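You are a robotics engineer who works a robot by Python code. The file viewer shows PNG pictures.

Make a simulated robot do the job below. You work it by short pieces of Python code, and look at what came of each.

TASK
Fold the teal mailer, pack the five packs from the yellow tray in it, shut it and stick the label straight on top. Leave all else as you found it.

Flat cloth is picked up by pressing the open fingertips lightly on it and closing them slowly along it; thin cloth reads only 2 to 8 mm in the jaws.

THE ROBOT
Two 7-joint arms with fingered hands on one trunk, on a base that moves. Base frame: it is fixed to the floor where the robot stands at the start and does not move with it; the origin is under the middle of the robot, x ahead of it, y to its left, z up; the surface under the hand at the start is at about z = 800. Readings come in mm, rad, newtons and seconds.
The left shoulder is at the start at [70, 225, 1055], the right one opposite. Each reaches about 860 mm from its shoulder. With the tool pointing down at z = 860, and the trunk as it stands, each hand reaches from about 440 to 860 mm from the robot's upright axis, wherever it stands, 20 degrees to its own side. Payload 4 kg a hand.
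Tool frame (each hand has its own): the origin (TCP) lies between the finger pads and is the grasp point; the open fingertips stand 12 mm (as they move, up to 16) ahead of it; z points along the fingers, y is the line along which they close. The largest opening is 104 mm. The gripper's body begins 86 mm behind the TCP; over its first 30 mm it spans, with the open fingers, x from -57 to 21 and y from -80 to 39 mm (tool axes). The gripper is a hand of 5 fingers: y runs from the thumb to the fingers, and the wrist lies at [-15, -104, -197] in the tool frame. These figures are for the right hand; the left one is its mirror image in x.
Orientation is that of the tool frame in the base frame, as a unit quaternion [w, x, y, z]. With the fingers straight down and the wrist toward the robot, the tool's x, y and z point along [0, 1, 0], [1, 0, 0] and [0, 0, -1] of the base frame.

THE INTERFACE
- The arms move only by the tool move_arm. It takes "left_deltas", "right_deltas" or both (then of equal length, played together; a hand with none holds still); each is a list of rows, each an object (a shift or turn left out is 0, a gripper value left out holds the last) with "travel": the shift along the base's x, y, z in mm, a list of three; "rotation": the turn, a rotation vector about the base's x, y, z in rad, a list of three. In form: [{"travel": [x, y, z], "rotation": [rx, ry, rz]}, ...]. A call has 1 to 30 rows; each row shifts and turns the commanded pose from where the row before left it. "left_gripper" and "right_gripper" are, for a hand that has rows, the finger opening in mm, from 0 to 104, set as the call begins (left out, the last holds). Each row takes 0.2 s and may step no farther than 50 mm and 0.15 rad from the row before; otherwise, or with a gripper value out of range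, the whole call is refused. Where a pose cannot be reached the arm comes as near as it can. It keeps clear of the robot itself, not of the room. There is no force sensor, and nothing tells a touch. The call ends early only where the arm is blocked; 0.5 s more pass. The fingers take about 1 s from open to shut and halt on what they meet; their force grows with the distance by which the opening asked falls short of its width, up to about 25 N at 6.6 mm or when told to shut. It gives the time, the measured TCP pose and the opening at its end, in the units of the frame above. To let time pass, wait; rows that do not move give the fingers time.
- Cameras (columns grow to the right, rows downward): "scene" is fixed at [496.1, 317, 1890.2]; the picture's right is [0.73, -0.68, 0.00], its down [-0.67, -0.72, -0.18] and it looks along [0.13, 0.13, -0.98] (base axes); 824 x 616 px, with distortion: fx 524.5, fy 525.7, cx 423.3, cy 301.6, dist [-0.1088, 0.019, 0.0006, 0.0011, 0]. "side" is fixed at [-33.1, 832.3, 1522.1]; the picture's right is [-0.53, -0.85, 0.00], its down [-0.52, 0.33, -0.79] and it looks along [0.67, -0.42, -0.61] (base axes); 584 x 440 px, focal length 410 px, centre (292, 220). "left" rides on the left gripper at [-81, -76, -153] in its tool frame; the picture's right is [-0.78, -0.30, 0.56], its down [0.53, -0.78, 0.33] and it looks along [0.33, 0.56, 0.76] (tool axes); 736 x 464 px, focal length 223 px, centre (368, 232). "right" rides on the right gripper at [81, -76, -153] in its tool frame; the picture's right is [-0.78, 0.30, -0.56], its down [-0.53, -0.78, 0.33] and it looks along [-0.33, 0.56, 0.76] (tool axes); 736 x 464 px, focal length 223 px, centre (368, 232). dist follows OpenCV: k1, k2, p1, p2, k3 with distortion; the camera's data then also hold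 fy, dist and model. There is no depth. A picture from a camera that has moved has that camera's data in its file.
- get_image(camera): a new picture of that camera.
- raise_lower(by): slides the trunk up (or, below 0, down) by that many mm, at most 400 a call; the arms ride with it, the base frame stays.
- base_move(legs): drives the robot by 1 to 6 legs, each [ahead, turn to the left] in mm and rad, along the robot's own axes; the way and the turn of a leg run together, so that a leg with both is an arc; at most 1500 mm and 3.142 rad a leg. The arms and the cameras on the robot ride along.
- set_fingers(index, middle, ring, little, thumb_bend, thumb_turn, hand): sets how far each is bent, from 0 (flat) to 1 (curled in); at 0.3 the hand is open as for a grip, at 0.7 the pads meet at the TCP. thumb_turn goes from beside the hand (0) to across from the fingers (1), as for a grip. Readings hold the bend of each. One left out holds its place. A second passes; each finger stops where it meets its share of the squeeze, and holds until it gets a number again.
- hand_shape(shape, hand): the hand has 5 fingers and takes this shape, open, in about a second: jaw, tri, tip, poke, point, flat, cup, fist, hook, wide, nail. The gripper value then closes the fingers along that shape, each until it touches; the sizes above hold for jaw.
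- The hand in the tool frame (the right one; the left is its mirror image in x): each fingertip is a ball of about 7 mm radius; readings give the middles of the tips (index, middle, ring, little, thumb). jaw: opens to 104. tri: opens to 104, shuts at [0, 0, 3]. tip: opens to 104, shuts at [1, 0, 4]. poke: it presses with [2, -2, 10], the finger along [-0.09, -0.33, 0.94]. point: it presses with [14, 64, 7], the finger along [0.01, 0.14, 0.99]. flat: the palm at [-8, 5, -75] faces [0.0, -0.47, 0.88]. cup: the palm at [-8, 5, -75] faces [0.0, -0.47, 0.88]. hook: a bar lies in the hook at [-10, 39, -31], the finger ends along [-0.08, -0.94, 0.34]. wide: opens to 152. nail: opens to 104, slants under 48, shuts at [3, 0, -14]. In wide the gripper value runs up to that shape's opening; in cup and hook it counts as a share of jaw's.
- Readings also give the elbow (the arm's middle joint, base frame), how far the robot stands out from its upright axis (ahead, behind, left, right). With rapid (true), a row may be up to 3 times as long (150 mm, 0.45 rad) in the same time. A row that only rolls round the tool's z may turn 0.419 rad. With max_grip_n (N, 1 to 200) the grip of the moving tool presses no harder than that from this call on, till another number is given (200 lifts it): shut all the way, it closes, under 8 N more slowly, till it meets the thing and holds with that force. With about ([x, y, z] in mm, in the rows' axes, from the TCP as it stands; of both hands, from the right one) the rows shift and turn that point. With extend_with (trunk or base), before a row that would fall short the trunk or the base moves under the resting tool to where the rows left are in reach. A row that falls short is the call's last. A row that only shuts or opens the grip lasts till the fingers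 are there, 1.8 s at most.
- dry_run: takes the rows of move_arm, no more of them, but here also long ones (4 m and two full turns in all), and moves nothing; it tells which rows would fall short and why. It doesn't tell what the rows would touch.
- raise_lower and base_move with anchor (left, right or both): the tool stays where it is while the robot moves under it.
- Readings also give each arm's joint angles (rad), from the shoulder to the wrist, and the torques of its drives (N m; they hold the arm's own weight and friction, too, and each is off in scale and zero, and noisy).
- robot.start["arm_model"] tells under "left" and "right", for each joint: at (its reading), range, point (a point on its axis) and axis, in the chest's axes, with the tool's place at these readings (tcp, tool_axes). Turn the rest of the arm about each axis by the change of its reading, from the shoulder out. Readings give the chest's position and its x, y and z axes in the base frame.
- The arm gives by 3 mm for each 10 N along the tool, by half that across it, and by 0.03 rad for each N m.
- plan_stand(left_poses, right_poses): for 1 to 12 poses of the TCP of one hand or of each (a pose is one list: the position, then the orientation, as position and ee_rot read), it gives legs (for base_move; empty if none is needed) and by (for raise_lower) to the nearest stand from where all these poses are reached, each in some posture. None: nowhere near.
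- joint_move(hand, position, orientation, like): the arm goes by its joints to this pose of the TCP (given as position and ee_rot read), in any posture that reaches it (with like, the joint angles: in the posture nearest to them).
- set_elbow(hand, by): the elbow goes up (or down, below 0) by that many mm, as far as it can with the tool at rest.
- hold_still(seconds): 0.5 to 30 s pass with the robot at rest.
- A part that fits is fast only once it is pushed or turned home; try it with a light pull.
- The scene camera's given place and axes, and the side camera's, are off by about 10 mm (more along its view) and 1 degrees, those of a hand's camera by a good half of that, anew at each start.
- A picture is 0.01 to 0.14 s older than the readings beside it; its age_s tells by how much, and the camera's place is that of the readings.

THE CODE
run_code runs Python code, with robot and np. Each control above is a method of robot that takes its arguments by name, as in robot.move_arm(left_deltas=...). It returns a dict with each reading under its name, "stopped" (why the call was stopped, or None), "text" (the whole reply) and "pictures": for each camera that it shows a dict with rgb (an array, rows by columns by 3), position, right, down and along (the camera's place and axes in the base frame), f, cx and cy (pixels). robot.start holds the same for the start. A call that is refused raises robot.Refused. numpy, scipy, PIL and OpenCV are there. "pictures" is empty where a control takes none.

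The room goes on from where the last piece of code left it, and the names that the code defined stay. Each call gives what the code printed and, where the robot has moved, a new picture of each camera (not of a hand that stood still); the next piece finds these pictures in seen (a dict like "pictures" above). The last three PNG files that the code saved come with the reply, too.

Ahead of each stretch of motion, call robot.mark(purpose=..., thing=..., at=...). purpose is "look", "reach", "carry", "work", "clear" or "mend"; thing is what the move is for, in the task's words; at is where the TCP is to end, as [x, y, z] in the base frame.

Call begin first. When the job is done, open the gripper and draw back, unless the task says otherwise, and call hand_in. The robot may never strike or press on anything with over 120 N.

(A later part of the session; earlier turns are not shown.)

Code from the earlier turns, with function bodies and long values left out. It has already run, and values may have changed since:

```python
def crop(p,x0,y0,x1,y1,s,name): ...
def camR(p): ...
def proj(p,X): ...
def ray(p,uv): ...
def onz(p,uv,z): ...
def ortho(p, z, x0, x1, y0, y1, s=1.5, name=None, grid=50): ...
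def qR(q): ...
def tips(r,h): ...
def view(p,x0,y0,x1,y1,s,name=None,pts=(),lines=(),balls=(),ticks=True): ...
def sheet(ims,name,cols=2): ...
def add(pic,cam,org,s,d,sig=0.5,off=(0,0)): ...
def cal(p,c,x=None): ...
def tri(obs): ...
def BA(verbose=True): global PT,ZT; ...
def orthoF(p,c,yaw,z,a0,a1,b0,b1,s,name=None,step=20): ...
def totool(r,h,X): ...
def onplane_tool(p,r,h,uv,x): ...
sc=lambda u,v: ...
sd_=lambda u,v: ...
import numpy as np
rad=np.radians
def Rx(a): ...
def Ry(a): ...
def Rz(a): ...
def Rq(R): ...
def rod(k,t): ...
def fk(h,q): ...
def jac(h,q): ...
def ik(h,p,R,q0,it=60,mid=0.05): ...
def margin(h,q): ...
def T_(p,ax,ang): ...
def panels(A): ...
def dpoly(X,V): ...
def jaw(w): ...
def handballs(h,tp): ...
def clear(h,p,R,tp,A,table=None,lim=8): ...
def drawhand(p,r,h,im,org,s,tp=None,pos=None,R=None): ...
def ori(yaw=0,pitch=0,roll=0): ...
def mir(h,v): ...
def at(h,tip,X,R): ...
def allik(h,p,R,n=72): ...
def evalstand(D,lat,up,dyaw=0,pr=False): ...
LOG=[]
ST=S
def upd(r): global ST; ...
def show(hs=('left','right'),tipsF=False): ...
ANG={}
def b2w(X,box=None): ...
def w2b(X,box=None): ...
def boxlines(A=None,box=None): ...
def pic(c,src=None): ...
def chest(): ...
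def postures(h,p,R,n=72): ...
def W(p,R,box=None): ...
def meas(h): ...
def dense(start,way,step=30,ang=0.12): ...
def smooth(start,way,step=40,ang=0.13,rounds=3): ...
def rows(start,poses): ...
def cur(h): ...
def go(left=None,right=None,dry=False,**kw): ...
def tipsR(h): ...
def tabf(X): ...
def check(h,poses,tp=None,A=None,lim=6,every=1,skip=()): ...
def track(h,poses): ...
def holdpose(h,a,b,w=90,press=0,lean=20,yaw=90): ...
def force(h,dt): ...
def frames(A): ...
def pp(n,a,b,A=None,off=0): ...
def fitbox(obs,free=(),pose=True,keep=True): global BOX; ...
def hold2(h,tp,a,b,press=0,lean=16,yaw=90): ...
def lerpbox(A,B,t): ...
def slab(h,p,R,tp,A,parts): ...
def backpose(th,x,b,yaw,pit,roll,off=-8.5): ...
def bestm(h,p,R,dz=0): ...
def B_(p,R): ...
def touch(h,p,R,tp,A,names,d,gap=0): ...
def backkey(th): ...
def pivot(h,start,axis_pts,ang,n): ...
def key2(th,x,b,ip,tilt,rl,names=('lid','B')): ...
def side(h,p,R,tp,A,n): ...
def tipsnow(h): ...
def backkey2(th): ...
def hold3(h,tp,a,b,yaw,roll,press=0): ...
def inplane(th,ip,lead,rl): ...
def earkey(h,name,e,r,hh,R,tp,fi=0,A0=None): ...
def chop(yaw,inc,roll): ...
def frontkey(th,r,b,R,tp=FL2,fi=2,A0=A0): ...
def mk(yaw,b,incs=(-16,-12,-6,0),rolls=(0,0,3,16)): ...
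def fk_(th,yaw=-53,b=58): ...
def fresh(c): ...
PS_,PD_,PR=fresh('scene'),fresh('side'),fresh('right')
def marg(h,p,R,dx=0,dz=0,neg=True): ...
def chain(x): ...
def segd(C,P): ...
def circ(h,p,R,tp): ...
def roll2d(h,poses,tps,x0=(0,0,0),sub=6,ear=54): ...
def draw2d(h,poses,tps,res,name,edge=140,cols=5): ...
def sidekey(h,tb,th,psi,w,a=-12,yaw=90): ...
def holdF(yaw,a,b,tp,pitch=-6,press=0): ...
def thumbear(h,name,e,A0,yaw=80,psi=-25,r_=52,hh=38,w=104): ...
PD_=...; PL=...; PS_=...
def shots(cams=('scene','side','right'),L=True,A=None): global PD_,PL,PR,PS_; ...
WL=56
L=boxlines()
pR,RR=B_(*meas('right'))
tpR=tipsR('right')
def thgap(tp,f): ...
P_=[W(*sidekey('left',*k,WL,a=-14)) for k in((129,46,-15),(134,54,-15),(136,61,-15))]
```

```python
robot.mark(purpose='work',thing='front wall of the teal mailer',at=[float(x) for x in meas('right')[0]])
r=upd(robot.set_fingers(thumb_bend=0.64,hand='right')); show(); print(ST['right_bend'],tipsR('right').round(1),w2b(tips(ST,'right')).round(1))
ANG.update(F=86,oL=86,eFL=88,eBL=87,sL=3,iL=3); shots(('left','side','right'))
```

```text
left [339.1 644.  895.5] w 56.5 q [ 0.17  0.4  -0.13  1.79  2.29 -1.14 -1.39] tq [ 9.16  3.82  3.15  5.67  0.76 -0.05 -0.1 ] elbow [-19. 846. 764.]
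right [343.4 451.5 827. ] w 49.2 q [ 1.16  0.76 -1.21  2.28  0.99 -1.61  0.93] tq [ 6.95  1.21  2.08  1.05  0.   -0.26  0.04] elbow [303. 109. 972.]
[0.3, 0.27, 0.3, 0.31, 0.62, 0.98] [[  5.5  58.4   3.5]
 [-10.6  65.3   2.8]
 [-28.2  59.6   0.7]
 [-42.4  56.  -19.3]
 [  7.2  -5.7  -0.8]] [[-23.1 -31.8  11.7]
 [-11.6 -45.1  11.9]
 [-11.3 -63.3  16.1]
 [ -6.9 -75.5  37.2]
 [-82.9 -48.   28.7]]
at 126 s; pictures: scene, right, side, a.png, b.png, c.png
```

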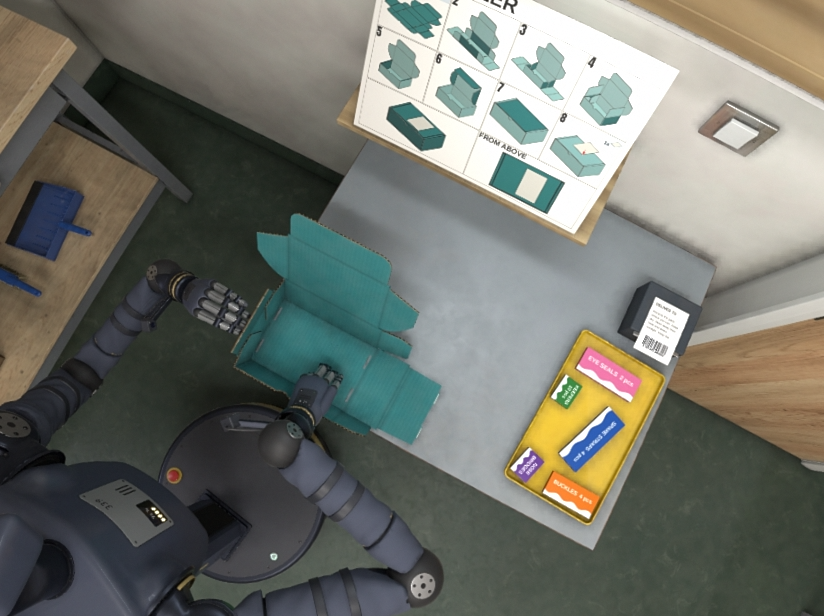

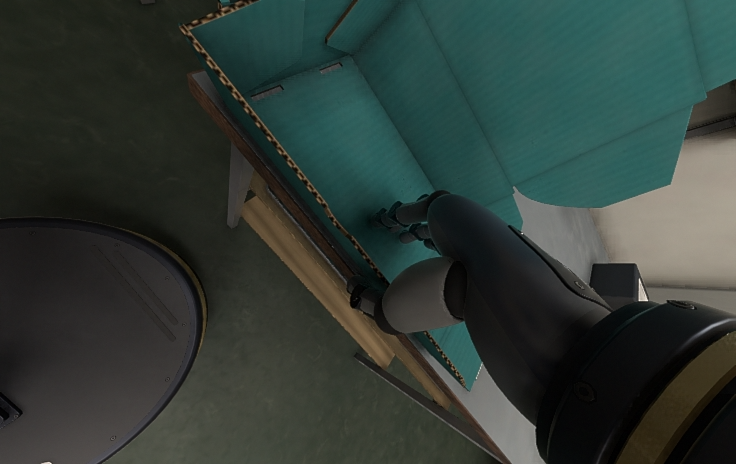

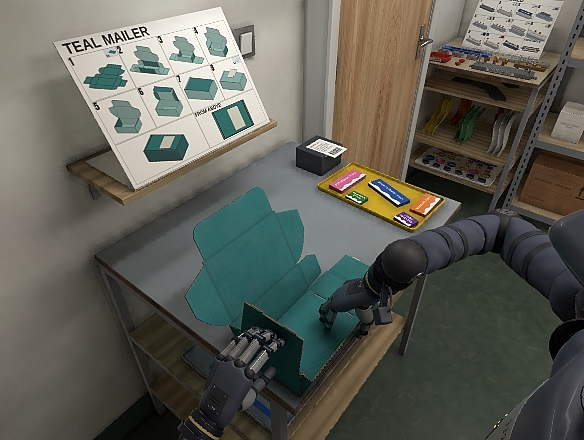

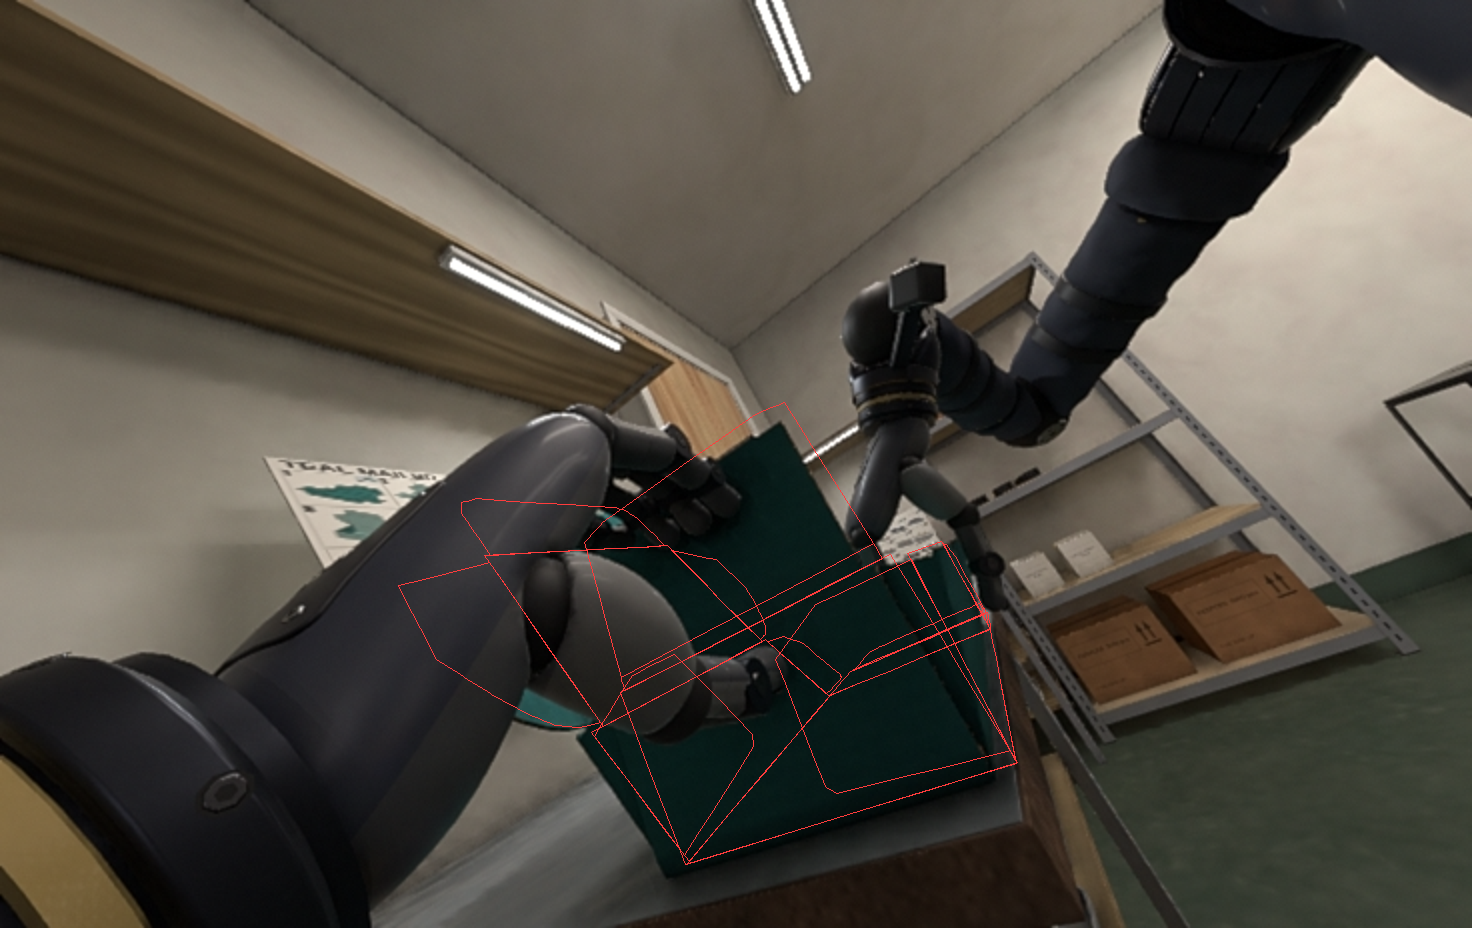

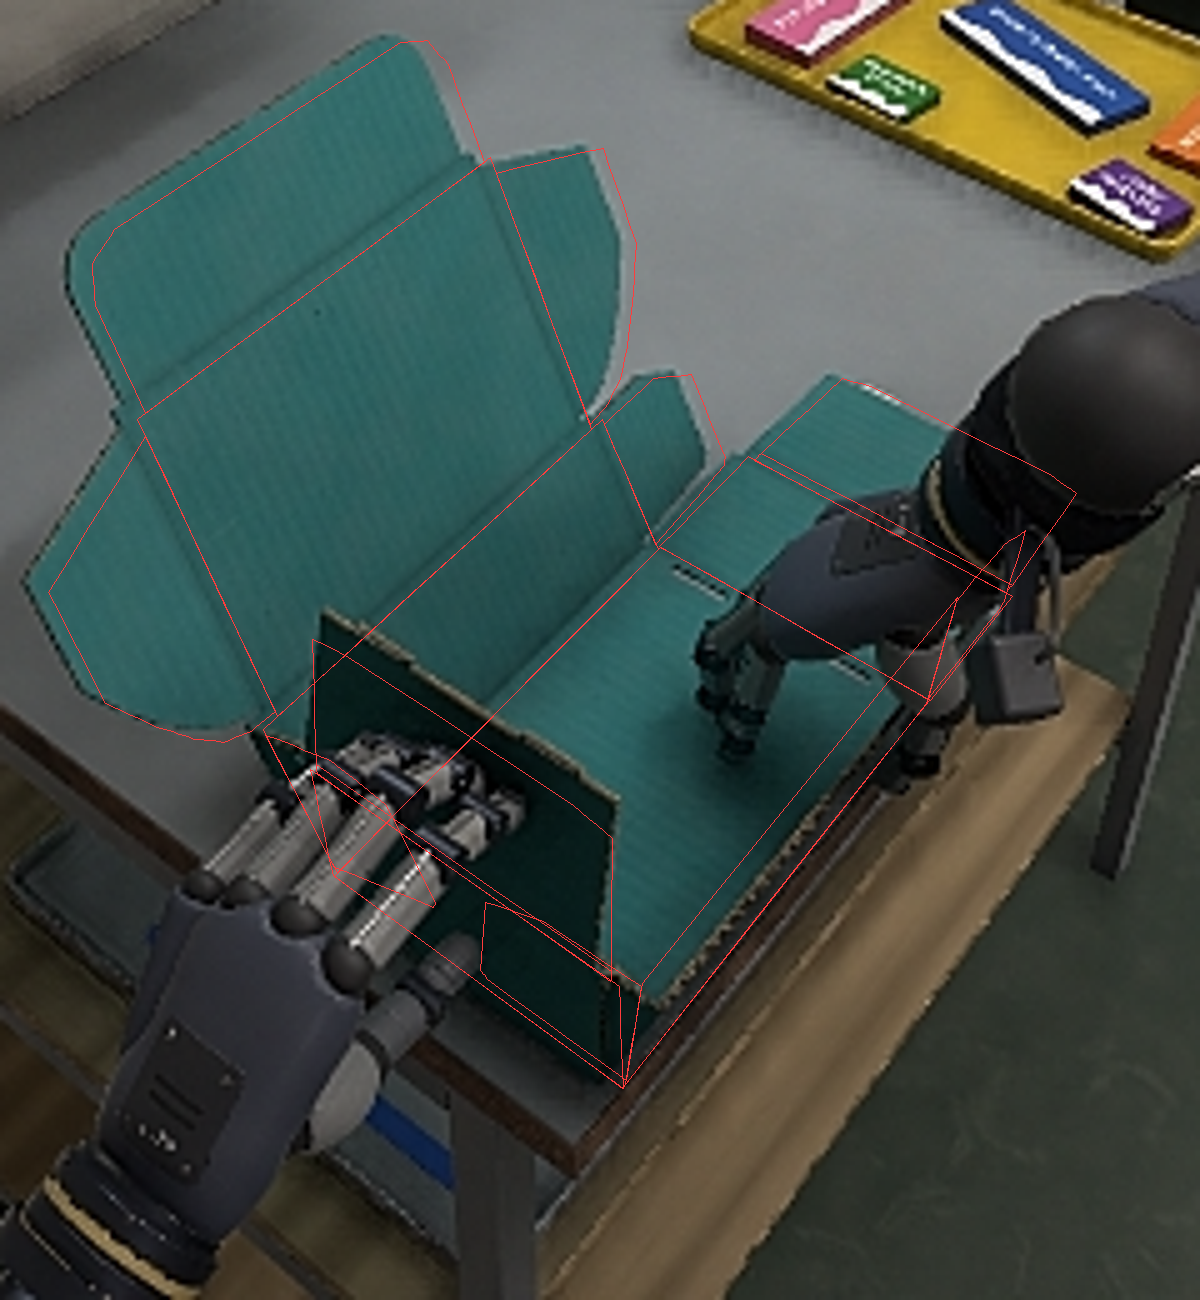

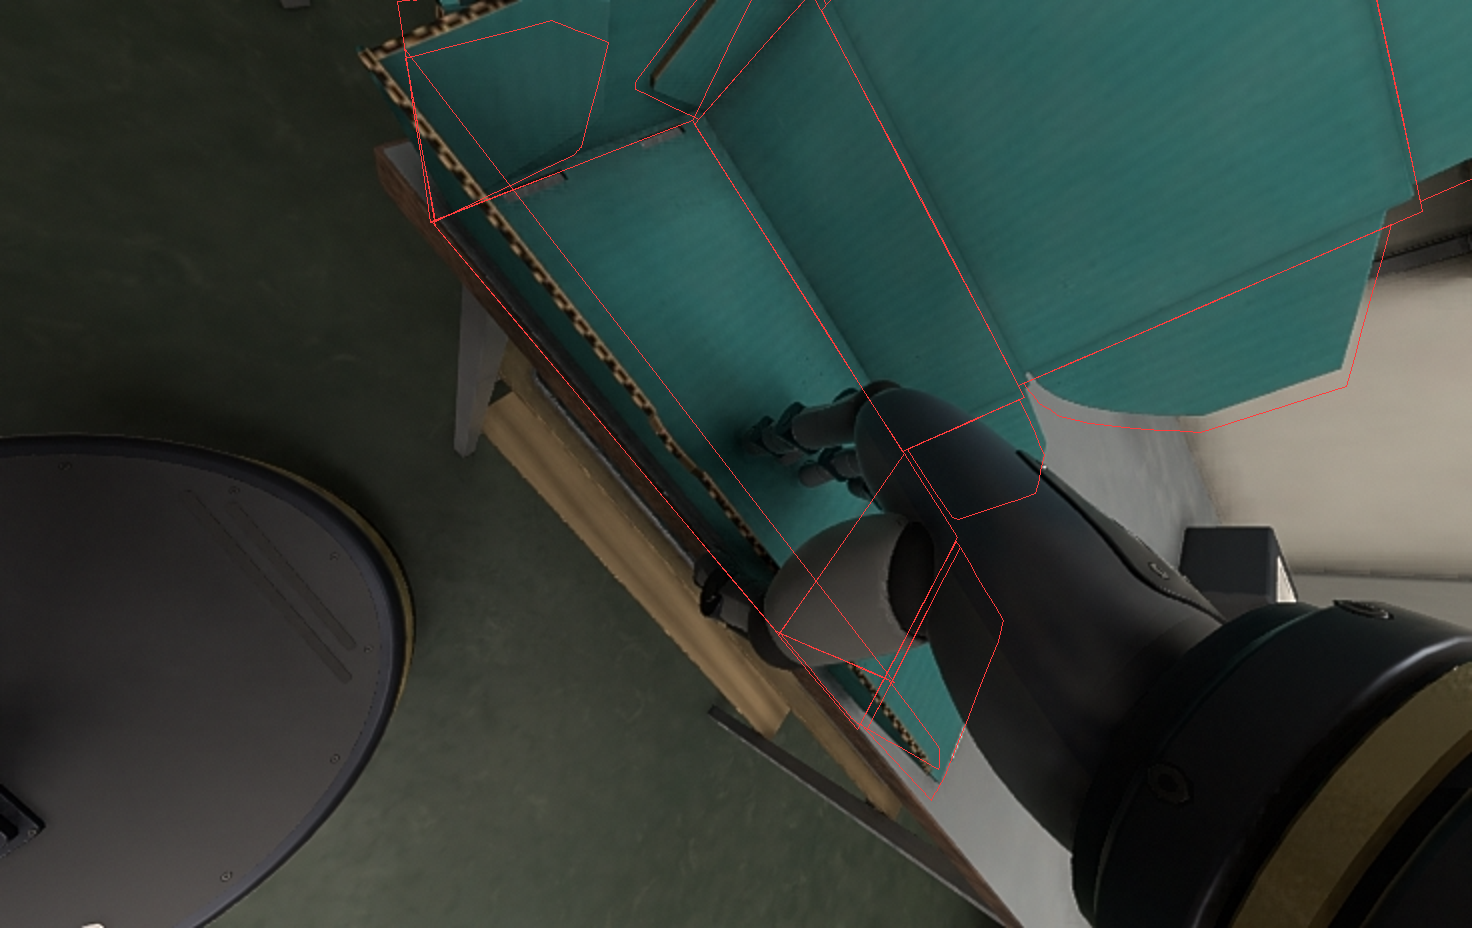

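```python
ANG.update(F=75,oL=90,eFL=92,eBL=90,sL=3,iL=3)
view(PS_,210,260,350,420,8,'a.png'); view(PR,150,0,450,130,4.8,'b.png'); view(PL,220,190,540,460,4,'c.png')
seenT=set()
for r in LOG:
    for h in('left','right'):
        b=tuple(r[h+'_bend'][4:]); 
        if b not in seenT: seenT.add(b); print(h,b,mir(h,r[h+'_fingertips'][4]))
```

```text
left (0.3, 0.97) [ -0.4 -59.5   2. ]
left (0.33, 0.2) [ 47.2  52.8 -43.8]
left (0.7, 0.0) [ 40.8  57.  -46.5]
right (0.36, 0.99) [ -0.7 -53.7   2.4]
right (0.35, 0.99) [ -2.6 -54.2   2.7]
right (0.35, 0.98) [ -0.2 -51.8   2.9]
right (0.0, 1.0) [ -0.6 -81.8 -14.2]
left (0.81, 0.15) [ 80.9  20.2 -49.9]
left (0.42, 0.32) [ 79.8 -25.9 -27.3]
left (0.39, 0.34) [ 69.1 -30.3 -18.5]
left (0.15, 0.81) [ 39.  -38.1   0.3]
left (0.32, 1.0) [ -2.  -50.6   4. ]
right (0.32, 0.97) [  0.2 -56.9   2.1]
right (0.37, 0.98) [  0.4 -56.4   3. ]
right (0.37, 0.97) [  0.4 -56.4   3. ]
right (0.36, 0.98) [  0.  -53.3   3.2]
right (0.38, 0.98) [  0.7 -51.4   1.7]
right (0.34, 0.98) [ -0.5 -51.4   2.6]
right (0.38, 0.97) [  0.7 -51.9   2.9]
left (0.31, 0.97) [ -0.5 -58.2   2.5]
left (0.48, 1.0) [  0.5 -35.8   3.7]
right (0.62, 0.98) [ 7.2 -5.7 -0.8]
at 126 s; pictures: a.png, b.png, c.png
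```

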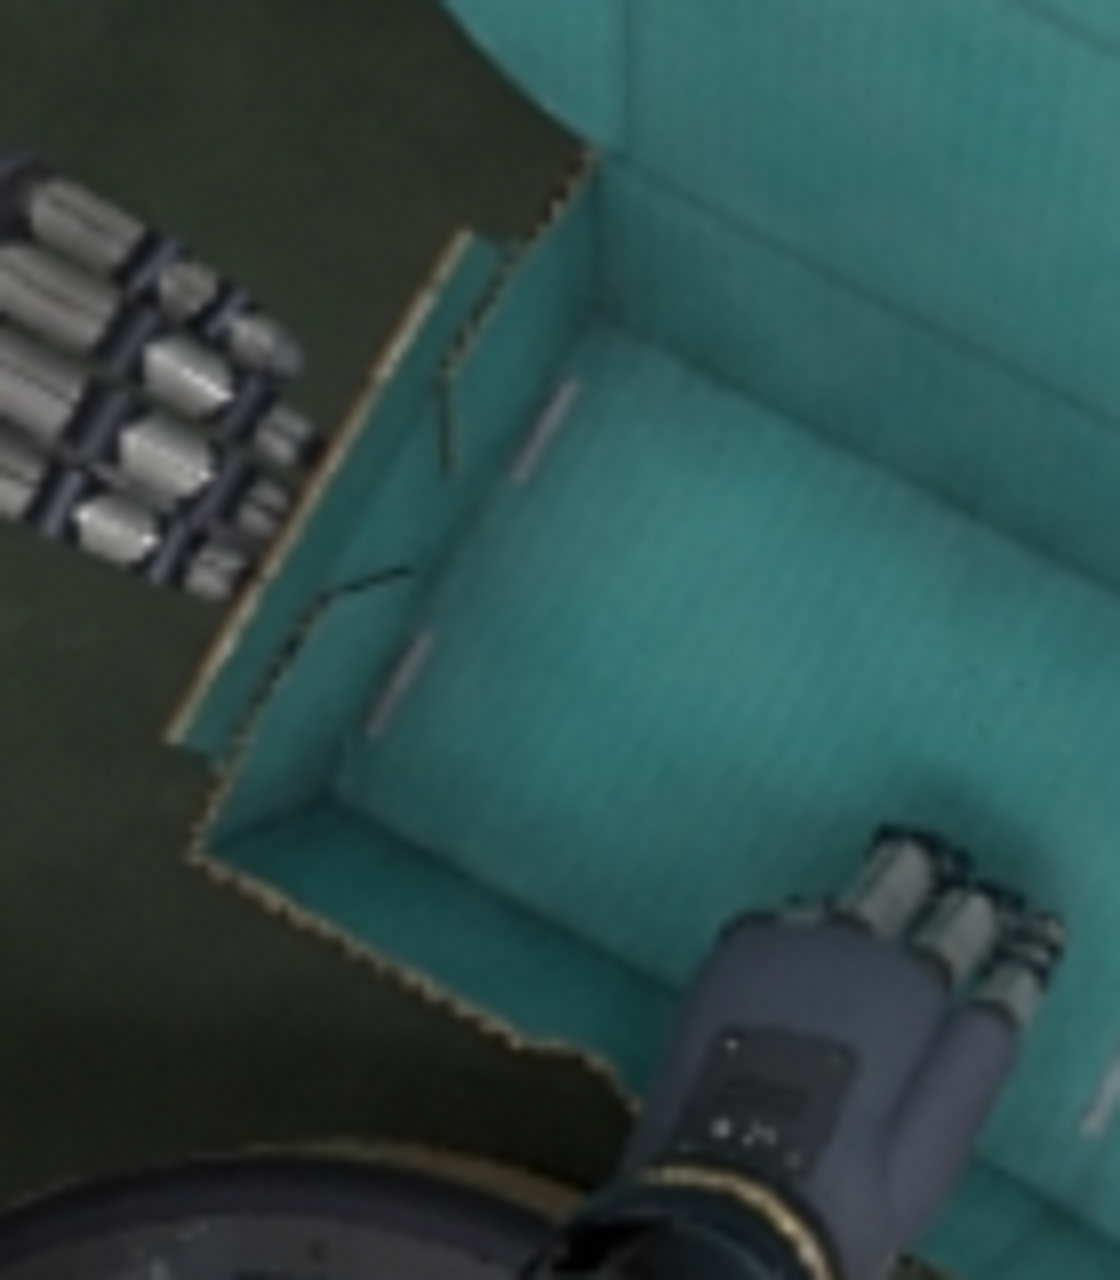

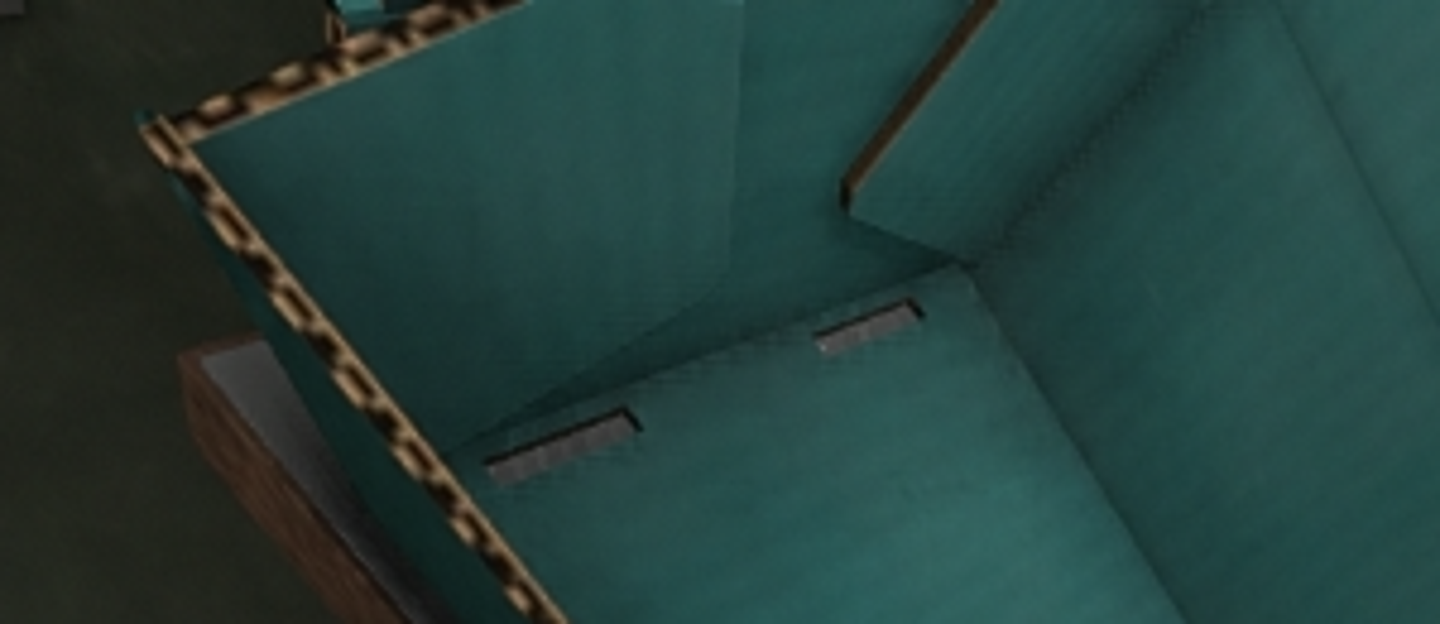

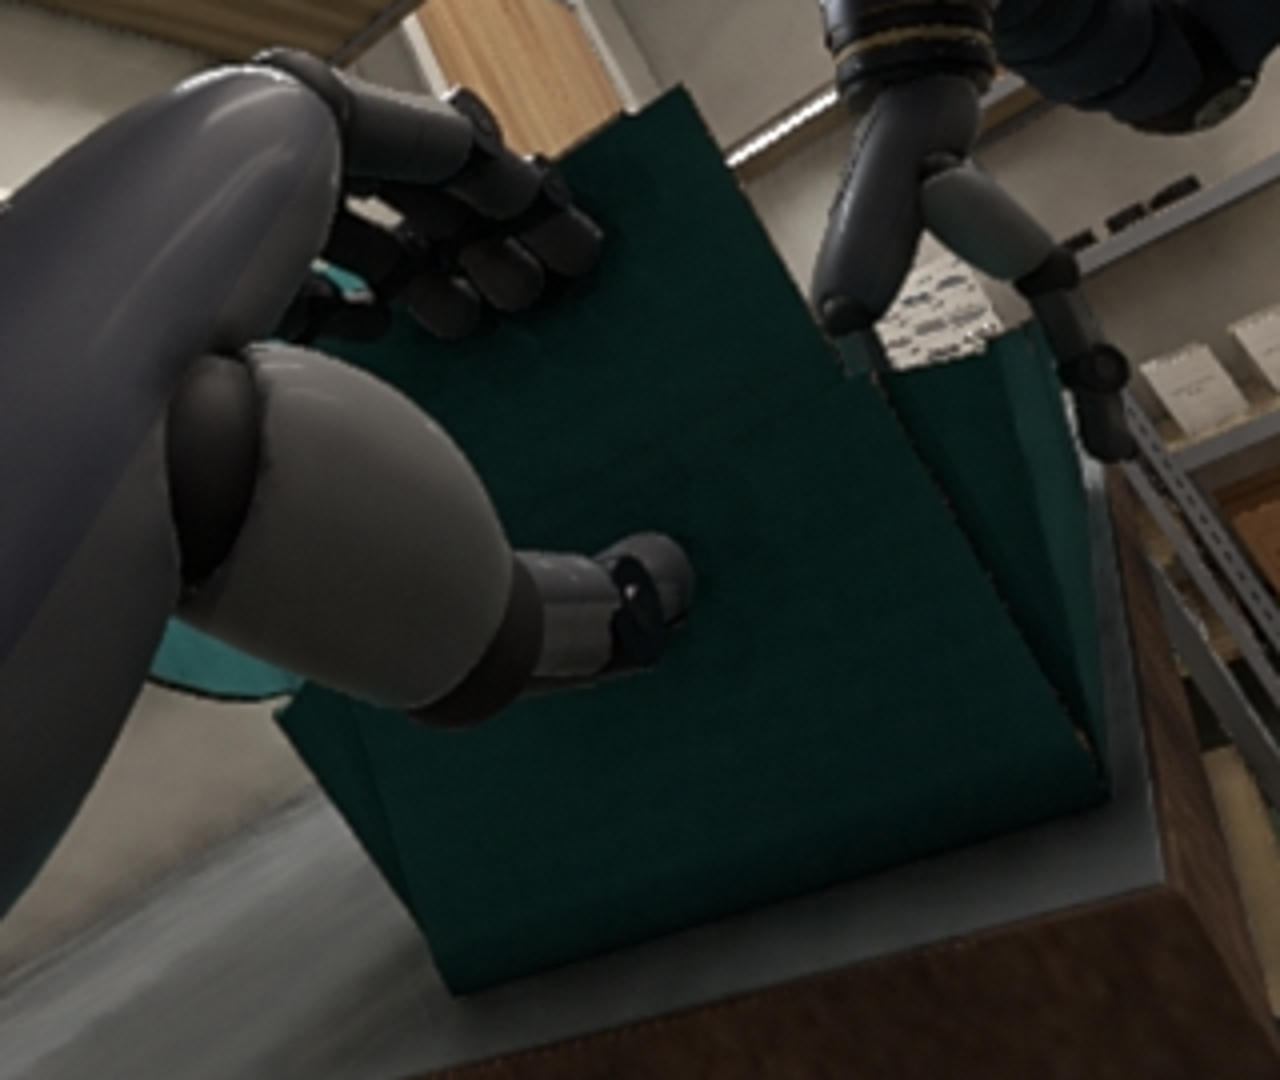

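```python
ANG.update(sL=2,iL=2)
fitbox([(PR,(150,0),4.8,[('F',-144.5,110,150,130),('eFL',-76,177.5,725,278),('eBL',76,177.5,845,203),('floor',-50,109.5,483,461),('floor',-26,109.5,628,407),('floor',-26,104,643,428),('floor',26,109.5,812,336),('floor',50,109.5,912,298),('floor',50,104,924,316)]),
        (PL,(220,190),4,[('iL',-66,264,680,83),('oL',-72.5,187,876,373),('eBL',142,110,275,713)]),
        (PS_,(210,260),8,[('iL',69,264,466,232),('iL',-66,264,168,738),('F',-144.5,110,192,855),('eBL',142,110,592,155),('eBL',140,152,443,375),('eBL',126,177.5,450,470),('eFL',-140,152,322,600),('eFL',-126,177.5,412,571),('floor',72,111,597,315),('floor',-72,111,325,797)]),
        (PD_,(180,180),5,[('iR',69,-264,830,376),('dL',255,166.5,22,582),('dR',255,-166.5,586,146),('lid',284.5,102,113,412),('lid',284.5,-102,472,155)])],free=('oL','iL','eFL','eBL','F','B','lid','dL','dR'))
print(w2b(tips(ST,'right')).round(1)); print(w2b(tips(ST,'left')).round(1))
for h in('left','right'): print(clear(h,*B_(*meas(h)),tipsR(h),ANG,tabf,8))
for r in LOG[-8:]: print(r['time'],r['left_joint torques'],r['right_joint torques'])
```

```text
fit [404.  533.8 799.8] 20.06 table p,q [ 82.7 136.7] {'oL': 101.6, 'iL': -16.6, 'eFL': 90.5, 'eBL': 89.8, 'F': 72.4, 'B': 65.9, 'lid': -1.3, 'dL': 5.4, 'dR': 1.1} res [ 0.7  1.   4.9  2.2  3.9  3.8  1.9  2.3  2.5  1.1  0.3  2.2  3.3  1.
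  1.5  1.  14.5 11.1 13.   9.6  2.   1.5  2.4  0.4  0.5  0.3  0.6]
[[-32.7 -35.   11.7]
 [-21.2 -48.3  11.9]
 [-20.9 -66.4  16.1]
 [-16.5 -78.7  37.2]
 [-92.5 -51.2  28.7]]
[[-29.8 113.1 128.8]
 [-11.4 112.3 128.4]
 [  5.1 115.9 130.3]
 [ 19.6 127.1 136.2]
 [-23.6 131.6  60.2]]
[(6.2, 'f1', 'iL'), (6.9, 'f0', 'iL')]
[(-7.5, 'th', 'F'), (2.7, 'f0', 'floor'), (2.9, 'f1', 'floor'), (4.7, 'f0', 'TABLE'), (4.9, 'f1', 'TABLE'), (7.1, 'f2', 'floor')]
90.5 [4.47, 7.24, 4.3, 5.65, 0.37, -0.21, -0.03] [8.1, 4.1, 3.54, 2.42, -0.42, -0.49, 0.12]
91.4 [3.37, 6.38, 4.23, 5.3, 0.45, -0.28, -0.11] [9.05, 3.87, 3.57, 2.48, -0.63, -0.56, 0.1]
93.8 [9.2, 4.24, 5.55, 5.13, 0.48, 0.1, -0.13] [8.14, 3.58, 3.32, 2.66, -0.51, -0.46, 0.06]
110.2 [9.99, 4.6, 5.2, 4.8, 0.57, -0.04, -0.09] [8.48, 2.59, 3.1, 2.92, -0.38, -0.41, 0.07]
118.7 [9.63, 4.07, 2.59, 5.51, 0.84, -0.44, -0.06] [6.95, 3.11, 2.59, 2.42, -0.04, -0.43, 0.09]
122.6 [9.16, 2.47, 2.81, 5.86, 0.75, -0.04, -0.16] [6.9, 1.54, 2.39, 1.17, -0.24, -0.11, 0.06]
124.4 [10.23, 3.51, 3.21, 5.35, 0.76, 0.01, -0.08] [6.57, 2.01, 1.75, 1.18, -0.28, 0.02, 0.11]
125.7 [9.16, 3.82, 3.15, 5.67, 0.76, -0.05, -0.1] [6.95, 1.21, 2.08, 1.05, 0.0, -0.26, 0.04]
at 126 s; pictures: none, as the robot has not moved
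```

```python
ANG.update(sL=2,iL=2,oL=92)
OBS_=[(PR,(150,0),4.8,[('F',-144.5,110,150,130),('eFL',-76,177.5,725,278),('eBL',76,177.5,845,203),('floor',-50,109.5,483,461),('floor',-26,109.5,628,407),('floor',-26,104,643,428),('floor',26,109.5,812,336),('floor',50,109.5,912,298),('floor',50,104,924,316)]),
        (PL,(220,190),4,[('iL',-66,264,680,83),('oL',-72.5,187,876,373),('eBL',142,110,275,713)]),
        (PS_,(210,260),8,[('iL',69,264,466,232),('iL',-66,264,168,738),('F',-144.5,110,192,855),('eBL',142,110,592,155),('eBL',126,177.5,443,375),('eBL',76,177.5,450,470),('eFL',-126,177.5,322,600),('eFL',-76,177.5,412,571),('floor',72,111,597,315),('floor',-72,111,325,797),('floor',38,107,545,431),('floor',-38,107,401,685)]),
        (PD_,(180,180),5,[('iR',69,-264,830,376),('dL',255,166.5,22,582),('dR',255,-166.5,586,146),('lid',284.5,102,113,412),('lid',284.5,-102,472,155),('iL',69,264,324,609),('iL',-66,264,618,799)])]
fitbox(OBS_,free=('oL','iL','eFL','eBL','F','B','lid','dL','dR'))
for h in('left','right'): print(clear(h,*B_(*meas(h)),tipsR(h),ANG,tabf,8))
L=boxlines(); view(PS_,210,260,350,420,8,'a.png',lines=L); view(PR,150,0,450,130,4.8,'b.png',lines=L); view(PL,220,190,540,460,4,'c.png',lines=L,balls=[(t,7) for t in tips(ST,'right')])
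```

```text
fit [403.5 533.5 799.8] 20.04 table p,q [ 82.2 136.9] {'oL': 101.0, 'iL': -14.8, 'eFL': 90.0, 'eBL': 89.8, 'F': 72.3, 'B': 63.9, 'lid': 1.4, 'dL': 5.6, 'dR': 1.5} res [1.1 1.6 2.8 1.7 4.4 4.2 1.5 2.7 2.9 0.5 0.7 2.9 3.  0.8 1.2 1.9 0.8 1.4
 1.9 1.8 1.8 1.3 1.3 0.9 2.1 0.4 0.4 0.3 0.6 2.4 0.9]
[(6.5, 'f1', 'iL'), (7.2, 'f0', 'iL')]
[(-8.1, 'th', 'F'), (2.7, 'f0', 'floor'), (2.9, 'f1', 'floor'), (4.7, 'f0', 'TABLE'), (4.9, 'f1', 'TABLE'), (7.1, 'f2', 'floor')]
Traceback (most recent call last):
  File "code113", line 8, in <module>
    L=boxlines(); view(PS_,210,260,350,420,8,'a.png',lines=L); view(PR,150,0,450,130,4.8,'b.png',lines=L); view(PL,220,190,540,460,4,'c.png',lines=L,balls=[(t,7) for t in tips(ST,'right')])
                                                                                                           ~~~~^^^^^^^^^^^^^^^^^^^^^^^^^^^^^^^^^^^^^^^^^^^^^^^^^^^^^^^^^^^^^^^^^^^^^^^^^^^^^^
  File "code4", line 11, in view
    u,v=T(X); r=7*p['f']*s/max(1,(np.array(X)-p['position'])@np.array(p['along'])); d.ellipse([u-r,v-r,u+r,v+r],outline=(255,0,0))
        ~^^^
  File "code4", line 7, in <lambda>
    T=lambda X:(proj(p,X)-[x0,y0])*s
                ~~~~^^^^^
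  File "code2", line 9, in proj
    X=np.asarray(X,float); sh=X.shape[:-1]; X=X.reshape(-1,3)
ValueError: setting an array element with a sequence. The requested array has an inhomogeneous shape after 1 dimensions. The detected shape was (2,) + inhomogeneous part.
at 126 s; pictures: a.png, b.png
```

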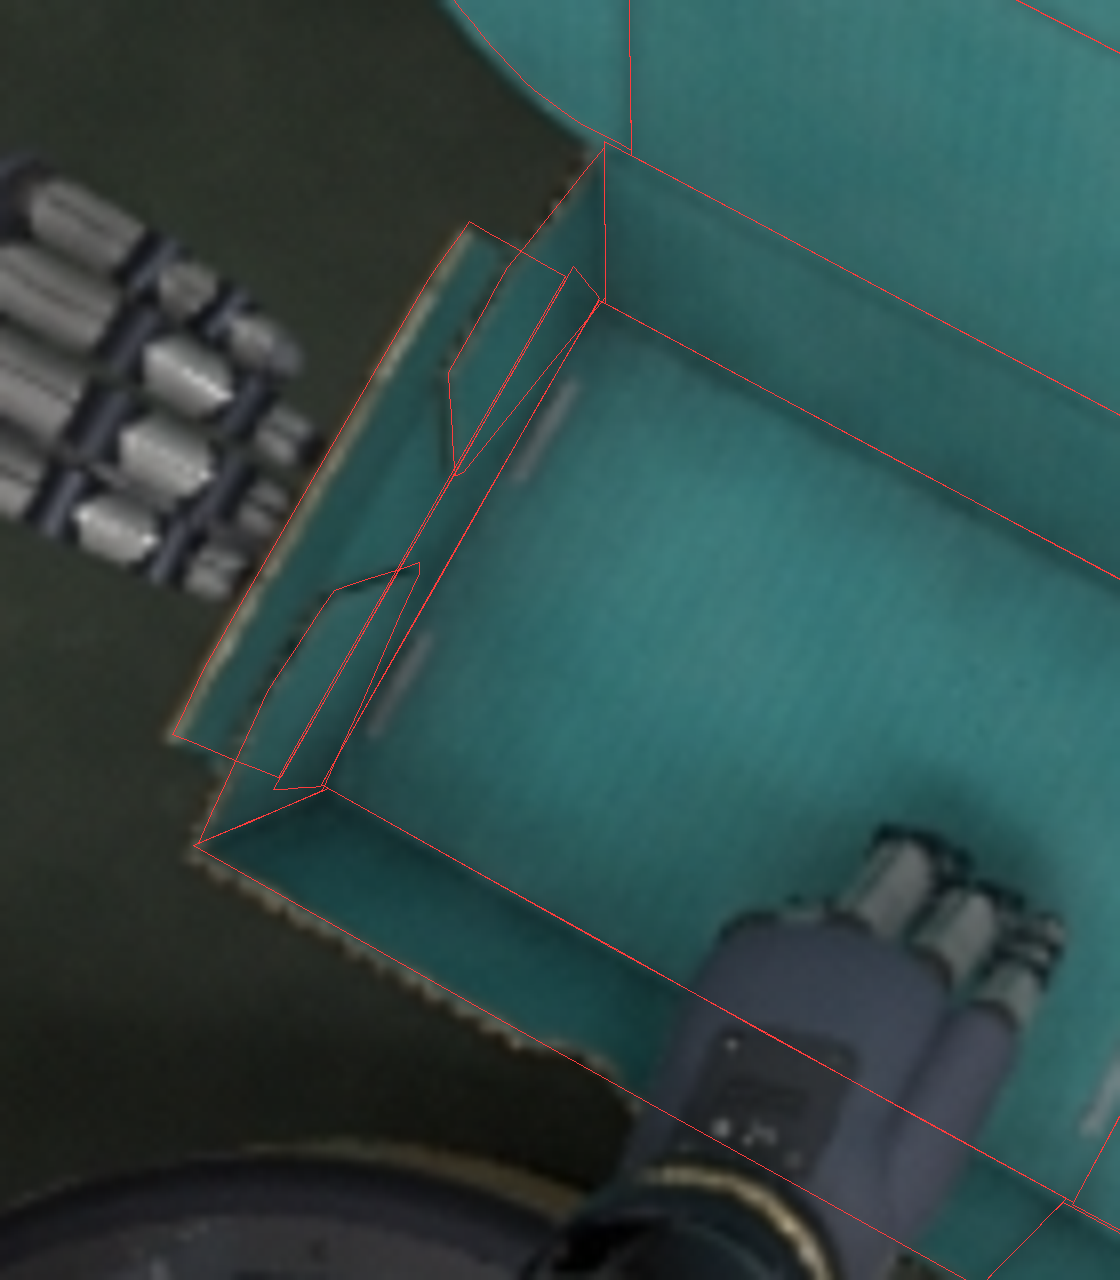

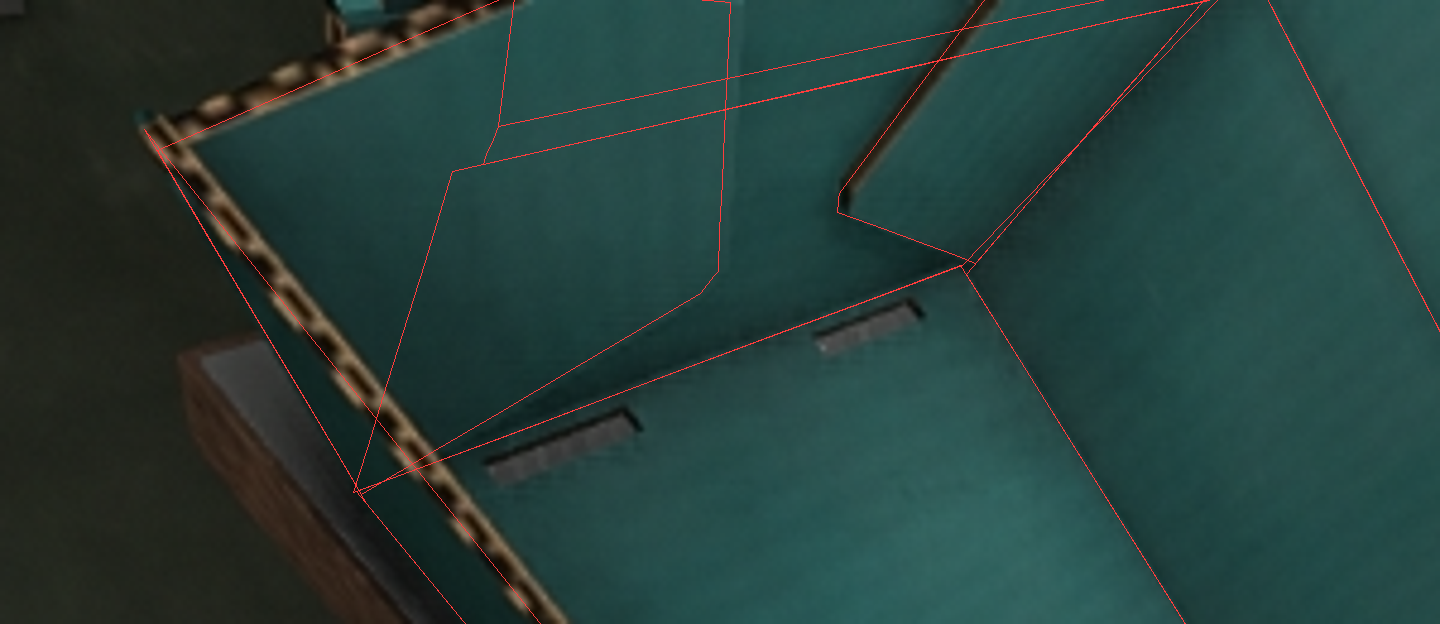

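```python
BOX=dict(c=np.array([403.6,532.6,799.8]),yaw=20.05); ANG.update(oL=90,sL=3,iL=3,F=72.5,B=63.5,lid=1,eFL=90,eBL=90)
tpR=tipsR('right'); pc,Rc_=B_(*cur('right')); pm,Rm=B_(*meas('right'))
piv=pm+Rm@((tpR[0]+tpR[1])/2); print(piv.round(1),(pc-pm).round(1))
def rotb(p,R,piv,ang,ax=(0,1,0),d=(0,0,0)):
    Q=rod(np.array(ax,float),rad(ang)); return piv+Q@(p-piv)+d,Q@R
ax=Rz(12)@[0,1,0]
for ang in(5,10,15,20,23):
    p,R=rotb(pm,Rm,piv,ang,ax); T=p+tpR@R.T; print(ang,T.round(1).tolist(),marg('right',*W(p,R))[0].round(2),[c for c in clear('right',p,R,tpR,{**ANG,'F':89},None,8)])
P_=[W(*rotb(p+(pc-pm)*1,R,piv+(pc-pm),a,ax)) for p,R in[(pm,Rc_)] for a in np.linspace(2.5,20,8)]
print(robot.dry_run(right_deltas=rows(cur('right'),P_))['text'][:200])
```

```text
[-26.2 -40.7  11.8] [-1.3 -2.4 -5.7]
5 [[-31.9, -34.1, 12.0], [-20.5, -47.3, 11.5], [-19.8, -65.4, 16.0], [-13.5, -77.2, 36.9], [-90.0, -49.9, 34.4]] 0.3 [(2.5, 'f1', 'floor'), (3.0, 'f0', 'floor'), (7.0, 'f2', 'floor'), (7.0, 'th', 'F')]
10 [[-31.9, -34.0, 12.4], [-20.5, -47.3, 11.1], [-19.4, -65.3, 15.9], [-11.4, -76.8, 36.4], [-87.9, -49.4, 39.9]] 0.38 [(2.0, 'th', 'F'), (2.1, 'f1', 'floor'), (3.4, 'f0', 'floor'), (6.9, 'f2', 'floor')]
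15 [[-31.8, -34.0, 12.7], [-20.6, -47.3, 10.8], [-19.0, -65.2, 15.7], [-9.3, -76.3, 35.7], [-85.2, -48.8, 45.2]] 0.46 [(-2.3, 'th', 'F'), (1.8, 'f1', 'floor'), (3.7, 'f0', 'floor'), (6.7, 'f2', 'floor')]
20 [[-31.7, -34.0, 13.1], [-20.7, -47.4, 10.4], [-18.7, -65.2, 15.6], [-7.3, -75.9, 34.8], [-82.2, -48.2, 50.3]] 0.55 [(-5.6, 'th', 'F'), (1.4, 'f1', 'floor'), (4.1, 'f0', 'floor'), (6.6, 'f2', 'floor')]
23 [[-31.6, -34.0, 13.3], [-20.8, -47.4, 10.2], [-18.5, -65.1, 15.4], [-6.2, -75.7, 34.2], [-80.1, -47.8, 53.2]] 0.6 [(-8.7, 'th', 'F'), (1.2, 'f1', 'floor'), (4.3, 'f0', 'floor'), (6.4, 'f2', 'floor')]
every row is in reach
right fingertips at the last pose, as now bent (base frame): [[383.0, 489.0, 805.0], [398.0, 479.0, 801.0], [407.0, 464.0, 806.0], [422.0, 457.0, 825.0], [339.0, 454.0, 845.0]]
at 126 s; pictures: scene, side
```

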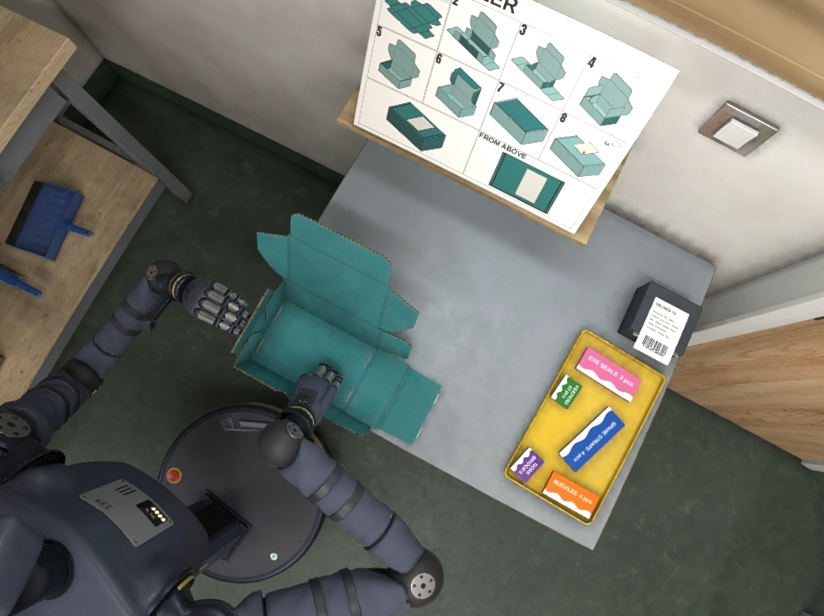

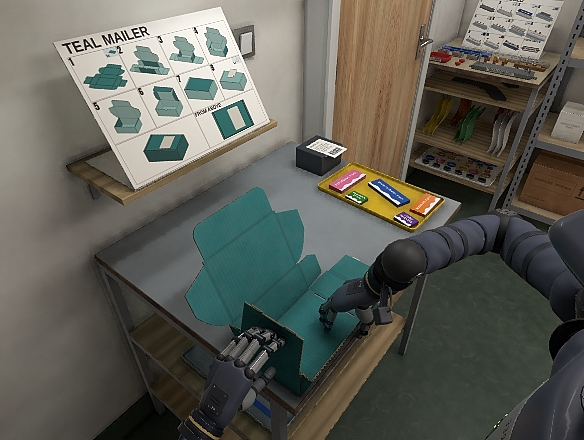

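```python
ax=Rz(18)@[0,1,0]
P_=[W(*rotb(pc,Rc_,piv+(pc-pm),a,ax)) for a in np.linspace(2.5,19,8)]
pl_,Rl_=cur('left')
robot.mark(purpose='work',thing='front wall of the teal mailer',at=[float(x) for x in P_[-1][0]])
r=go(right=P_,left=[(pl_+Rz(BOX['yaw'])@[0,3,0],Rl_)]); show(); print(ST['right_bend'],tipsR('right').round(1),w2b(tips(ST,'right')).round(1))
ANG.update(F=88,oL=89); shots(('scene','side','right'))
```

```text
left off target [ 0.3  0.1 -1.9] turn [ 0.003 -0.001 -0.002] w 56.2
right off target [1.8 3.8 7. ] turn [ 0.021 -0.039 -0.004] w 54.0
left [337.8 646.8 894.3] w 56.2 q [ 0.17  0.42 -0.14  1.79  2.31 -1.13 -1.39] tq [ 9.56  3.83  3.33  5.42  0.86 -0.05 -0.13] elbow [-22. 854. 766.]
right [351.3 457.7 847. ] w 54.0 q [ 1.35  0.6  -1.28  1.98  1.34 -1.76  0.85] tq [ 6.37  0.77  0.74  1.74  0.09 -0.51  0.02] elbow [ 334.  156. 1004.]
[0.3, 0.27, 0.3, 0.31, 0.64, 0.99] [[  5.5  58.4   3.5]
 [-10.6  65.3   2.8]
 [-28.2  59.6   0.7]
 [-42.4  56.  -19.3]
 [  4.9 -10.2   1. ]] [[-30.  -33.5  14.3]
 [-18.8 -46.9  12.3]
 [-16.9 -64.5  18.1]
 [ -6.  -74.5  38. ]
 [-85.3 -50.5  51.2]]
at 128 s; pictures: scene, right, side, a.png, b.png, c.png
```

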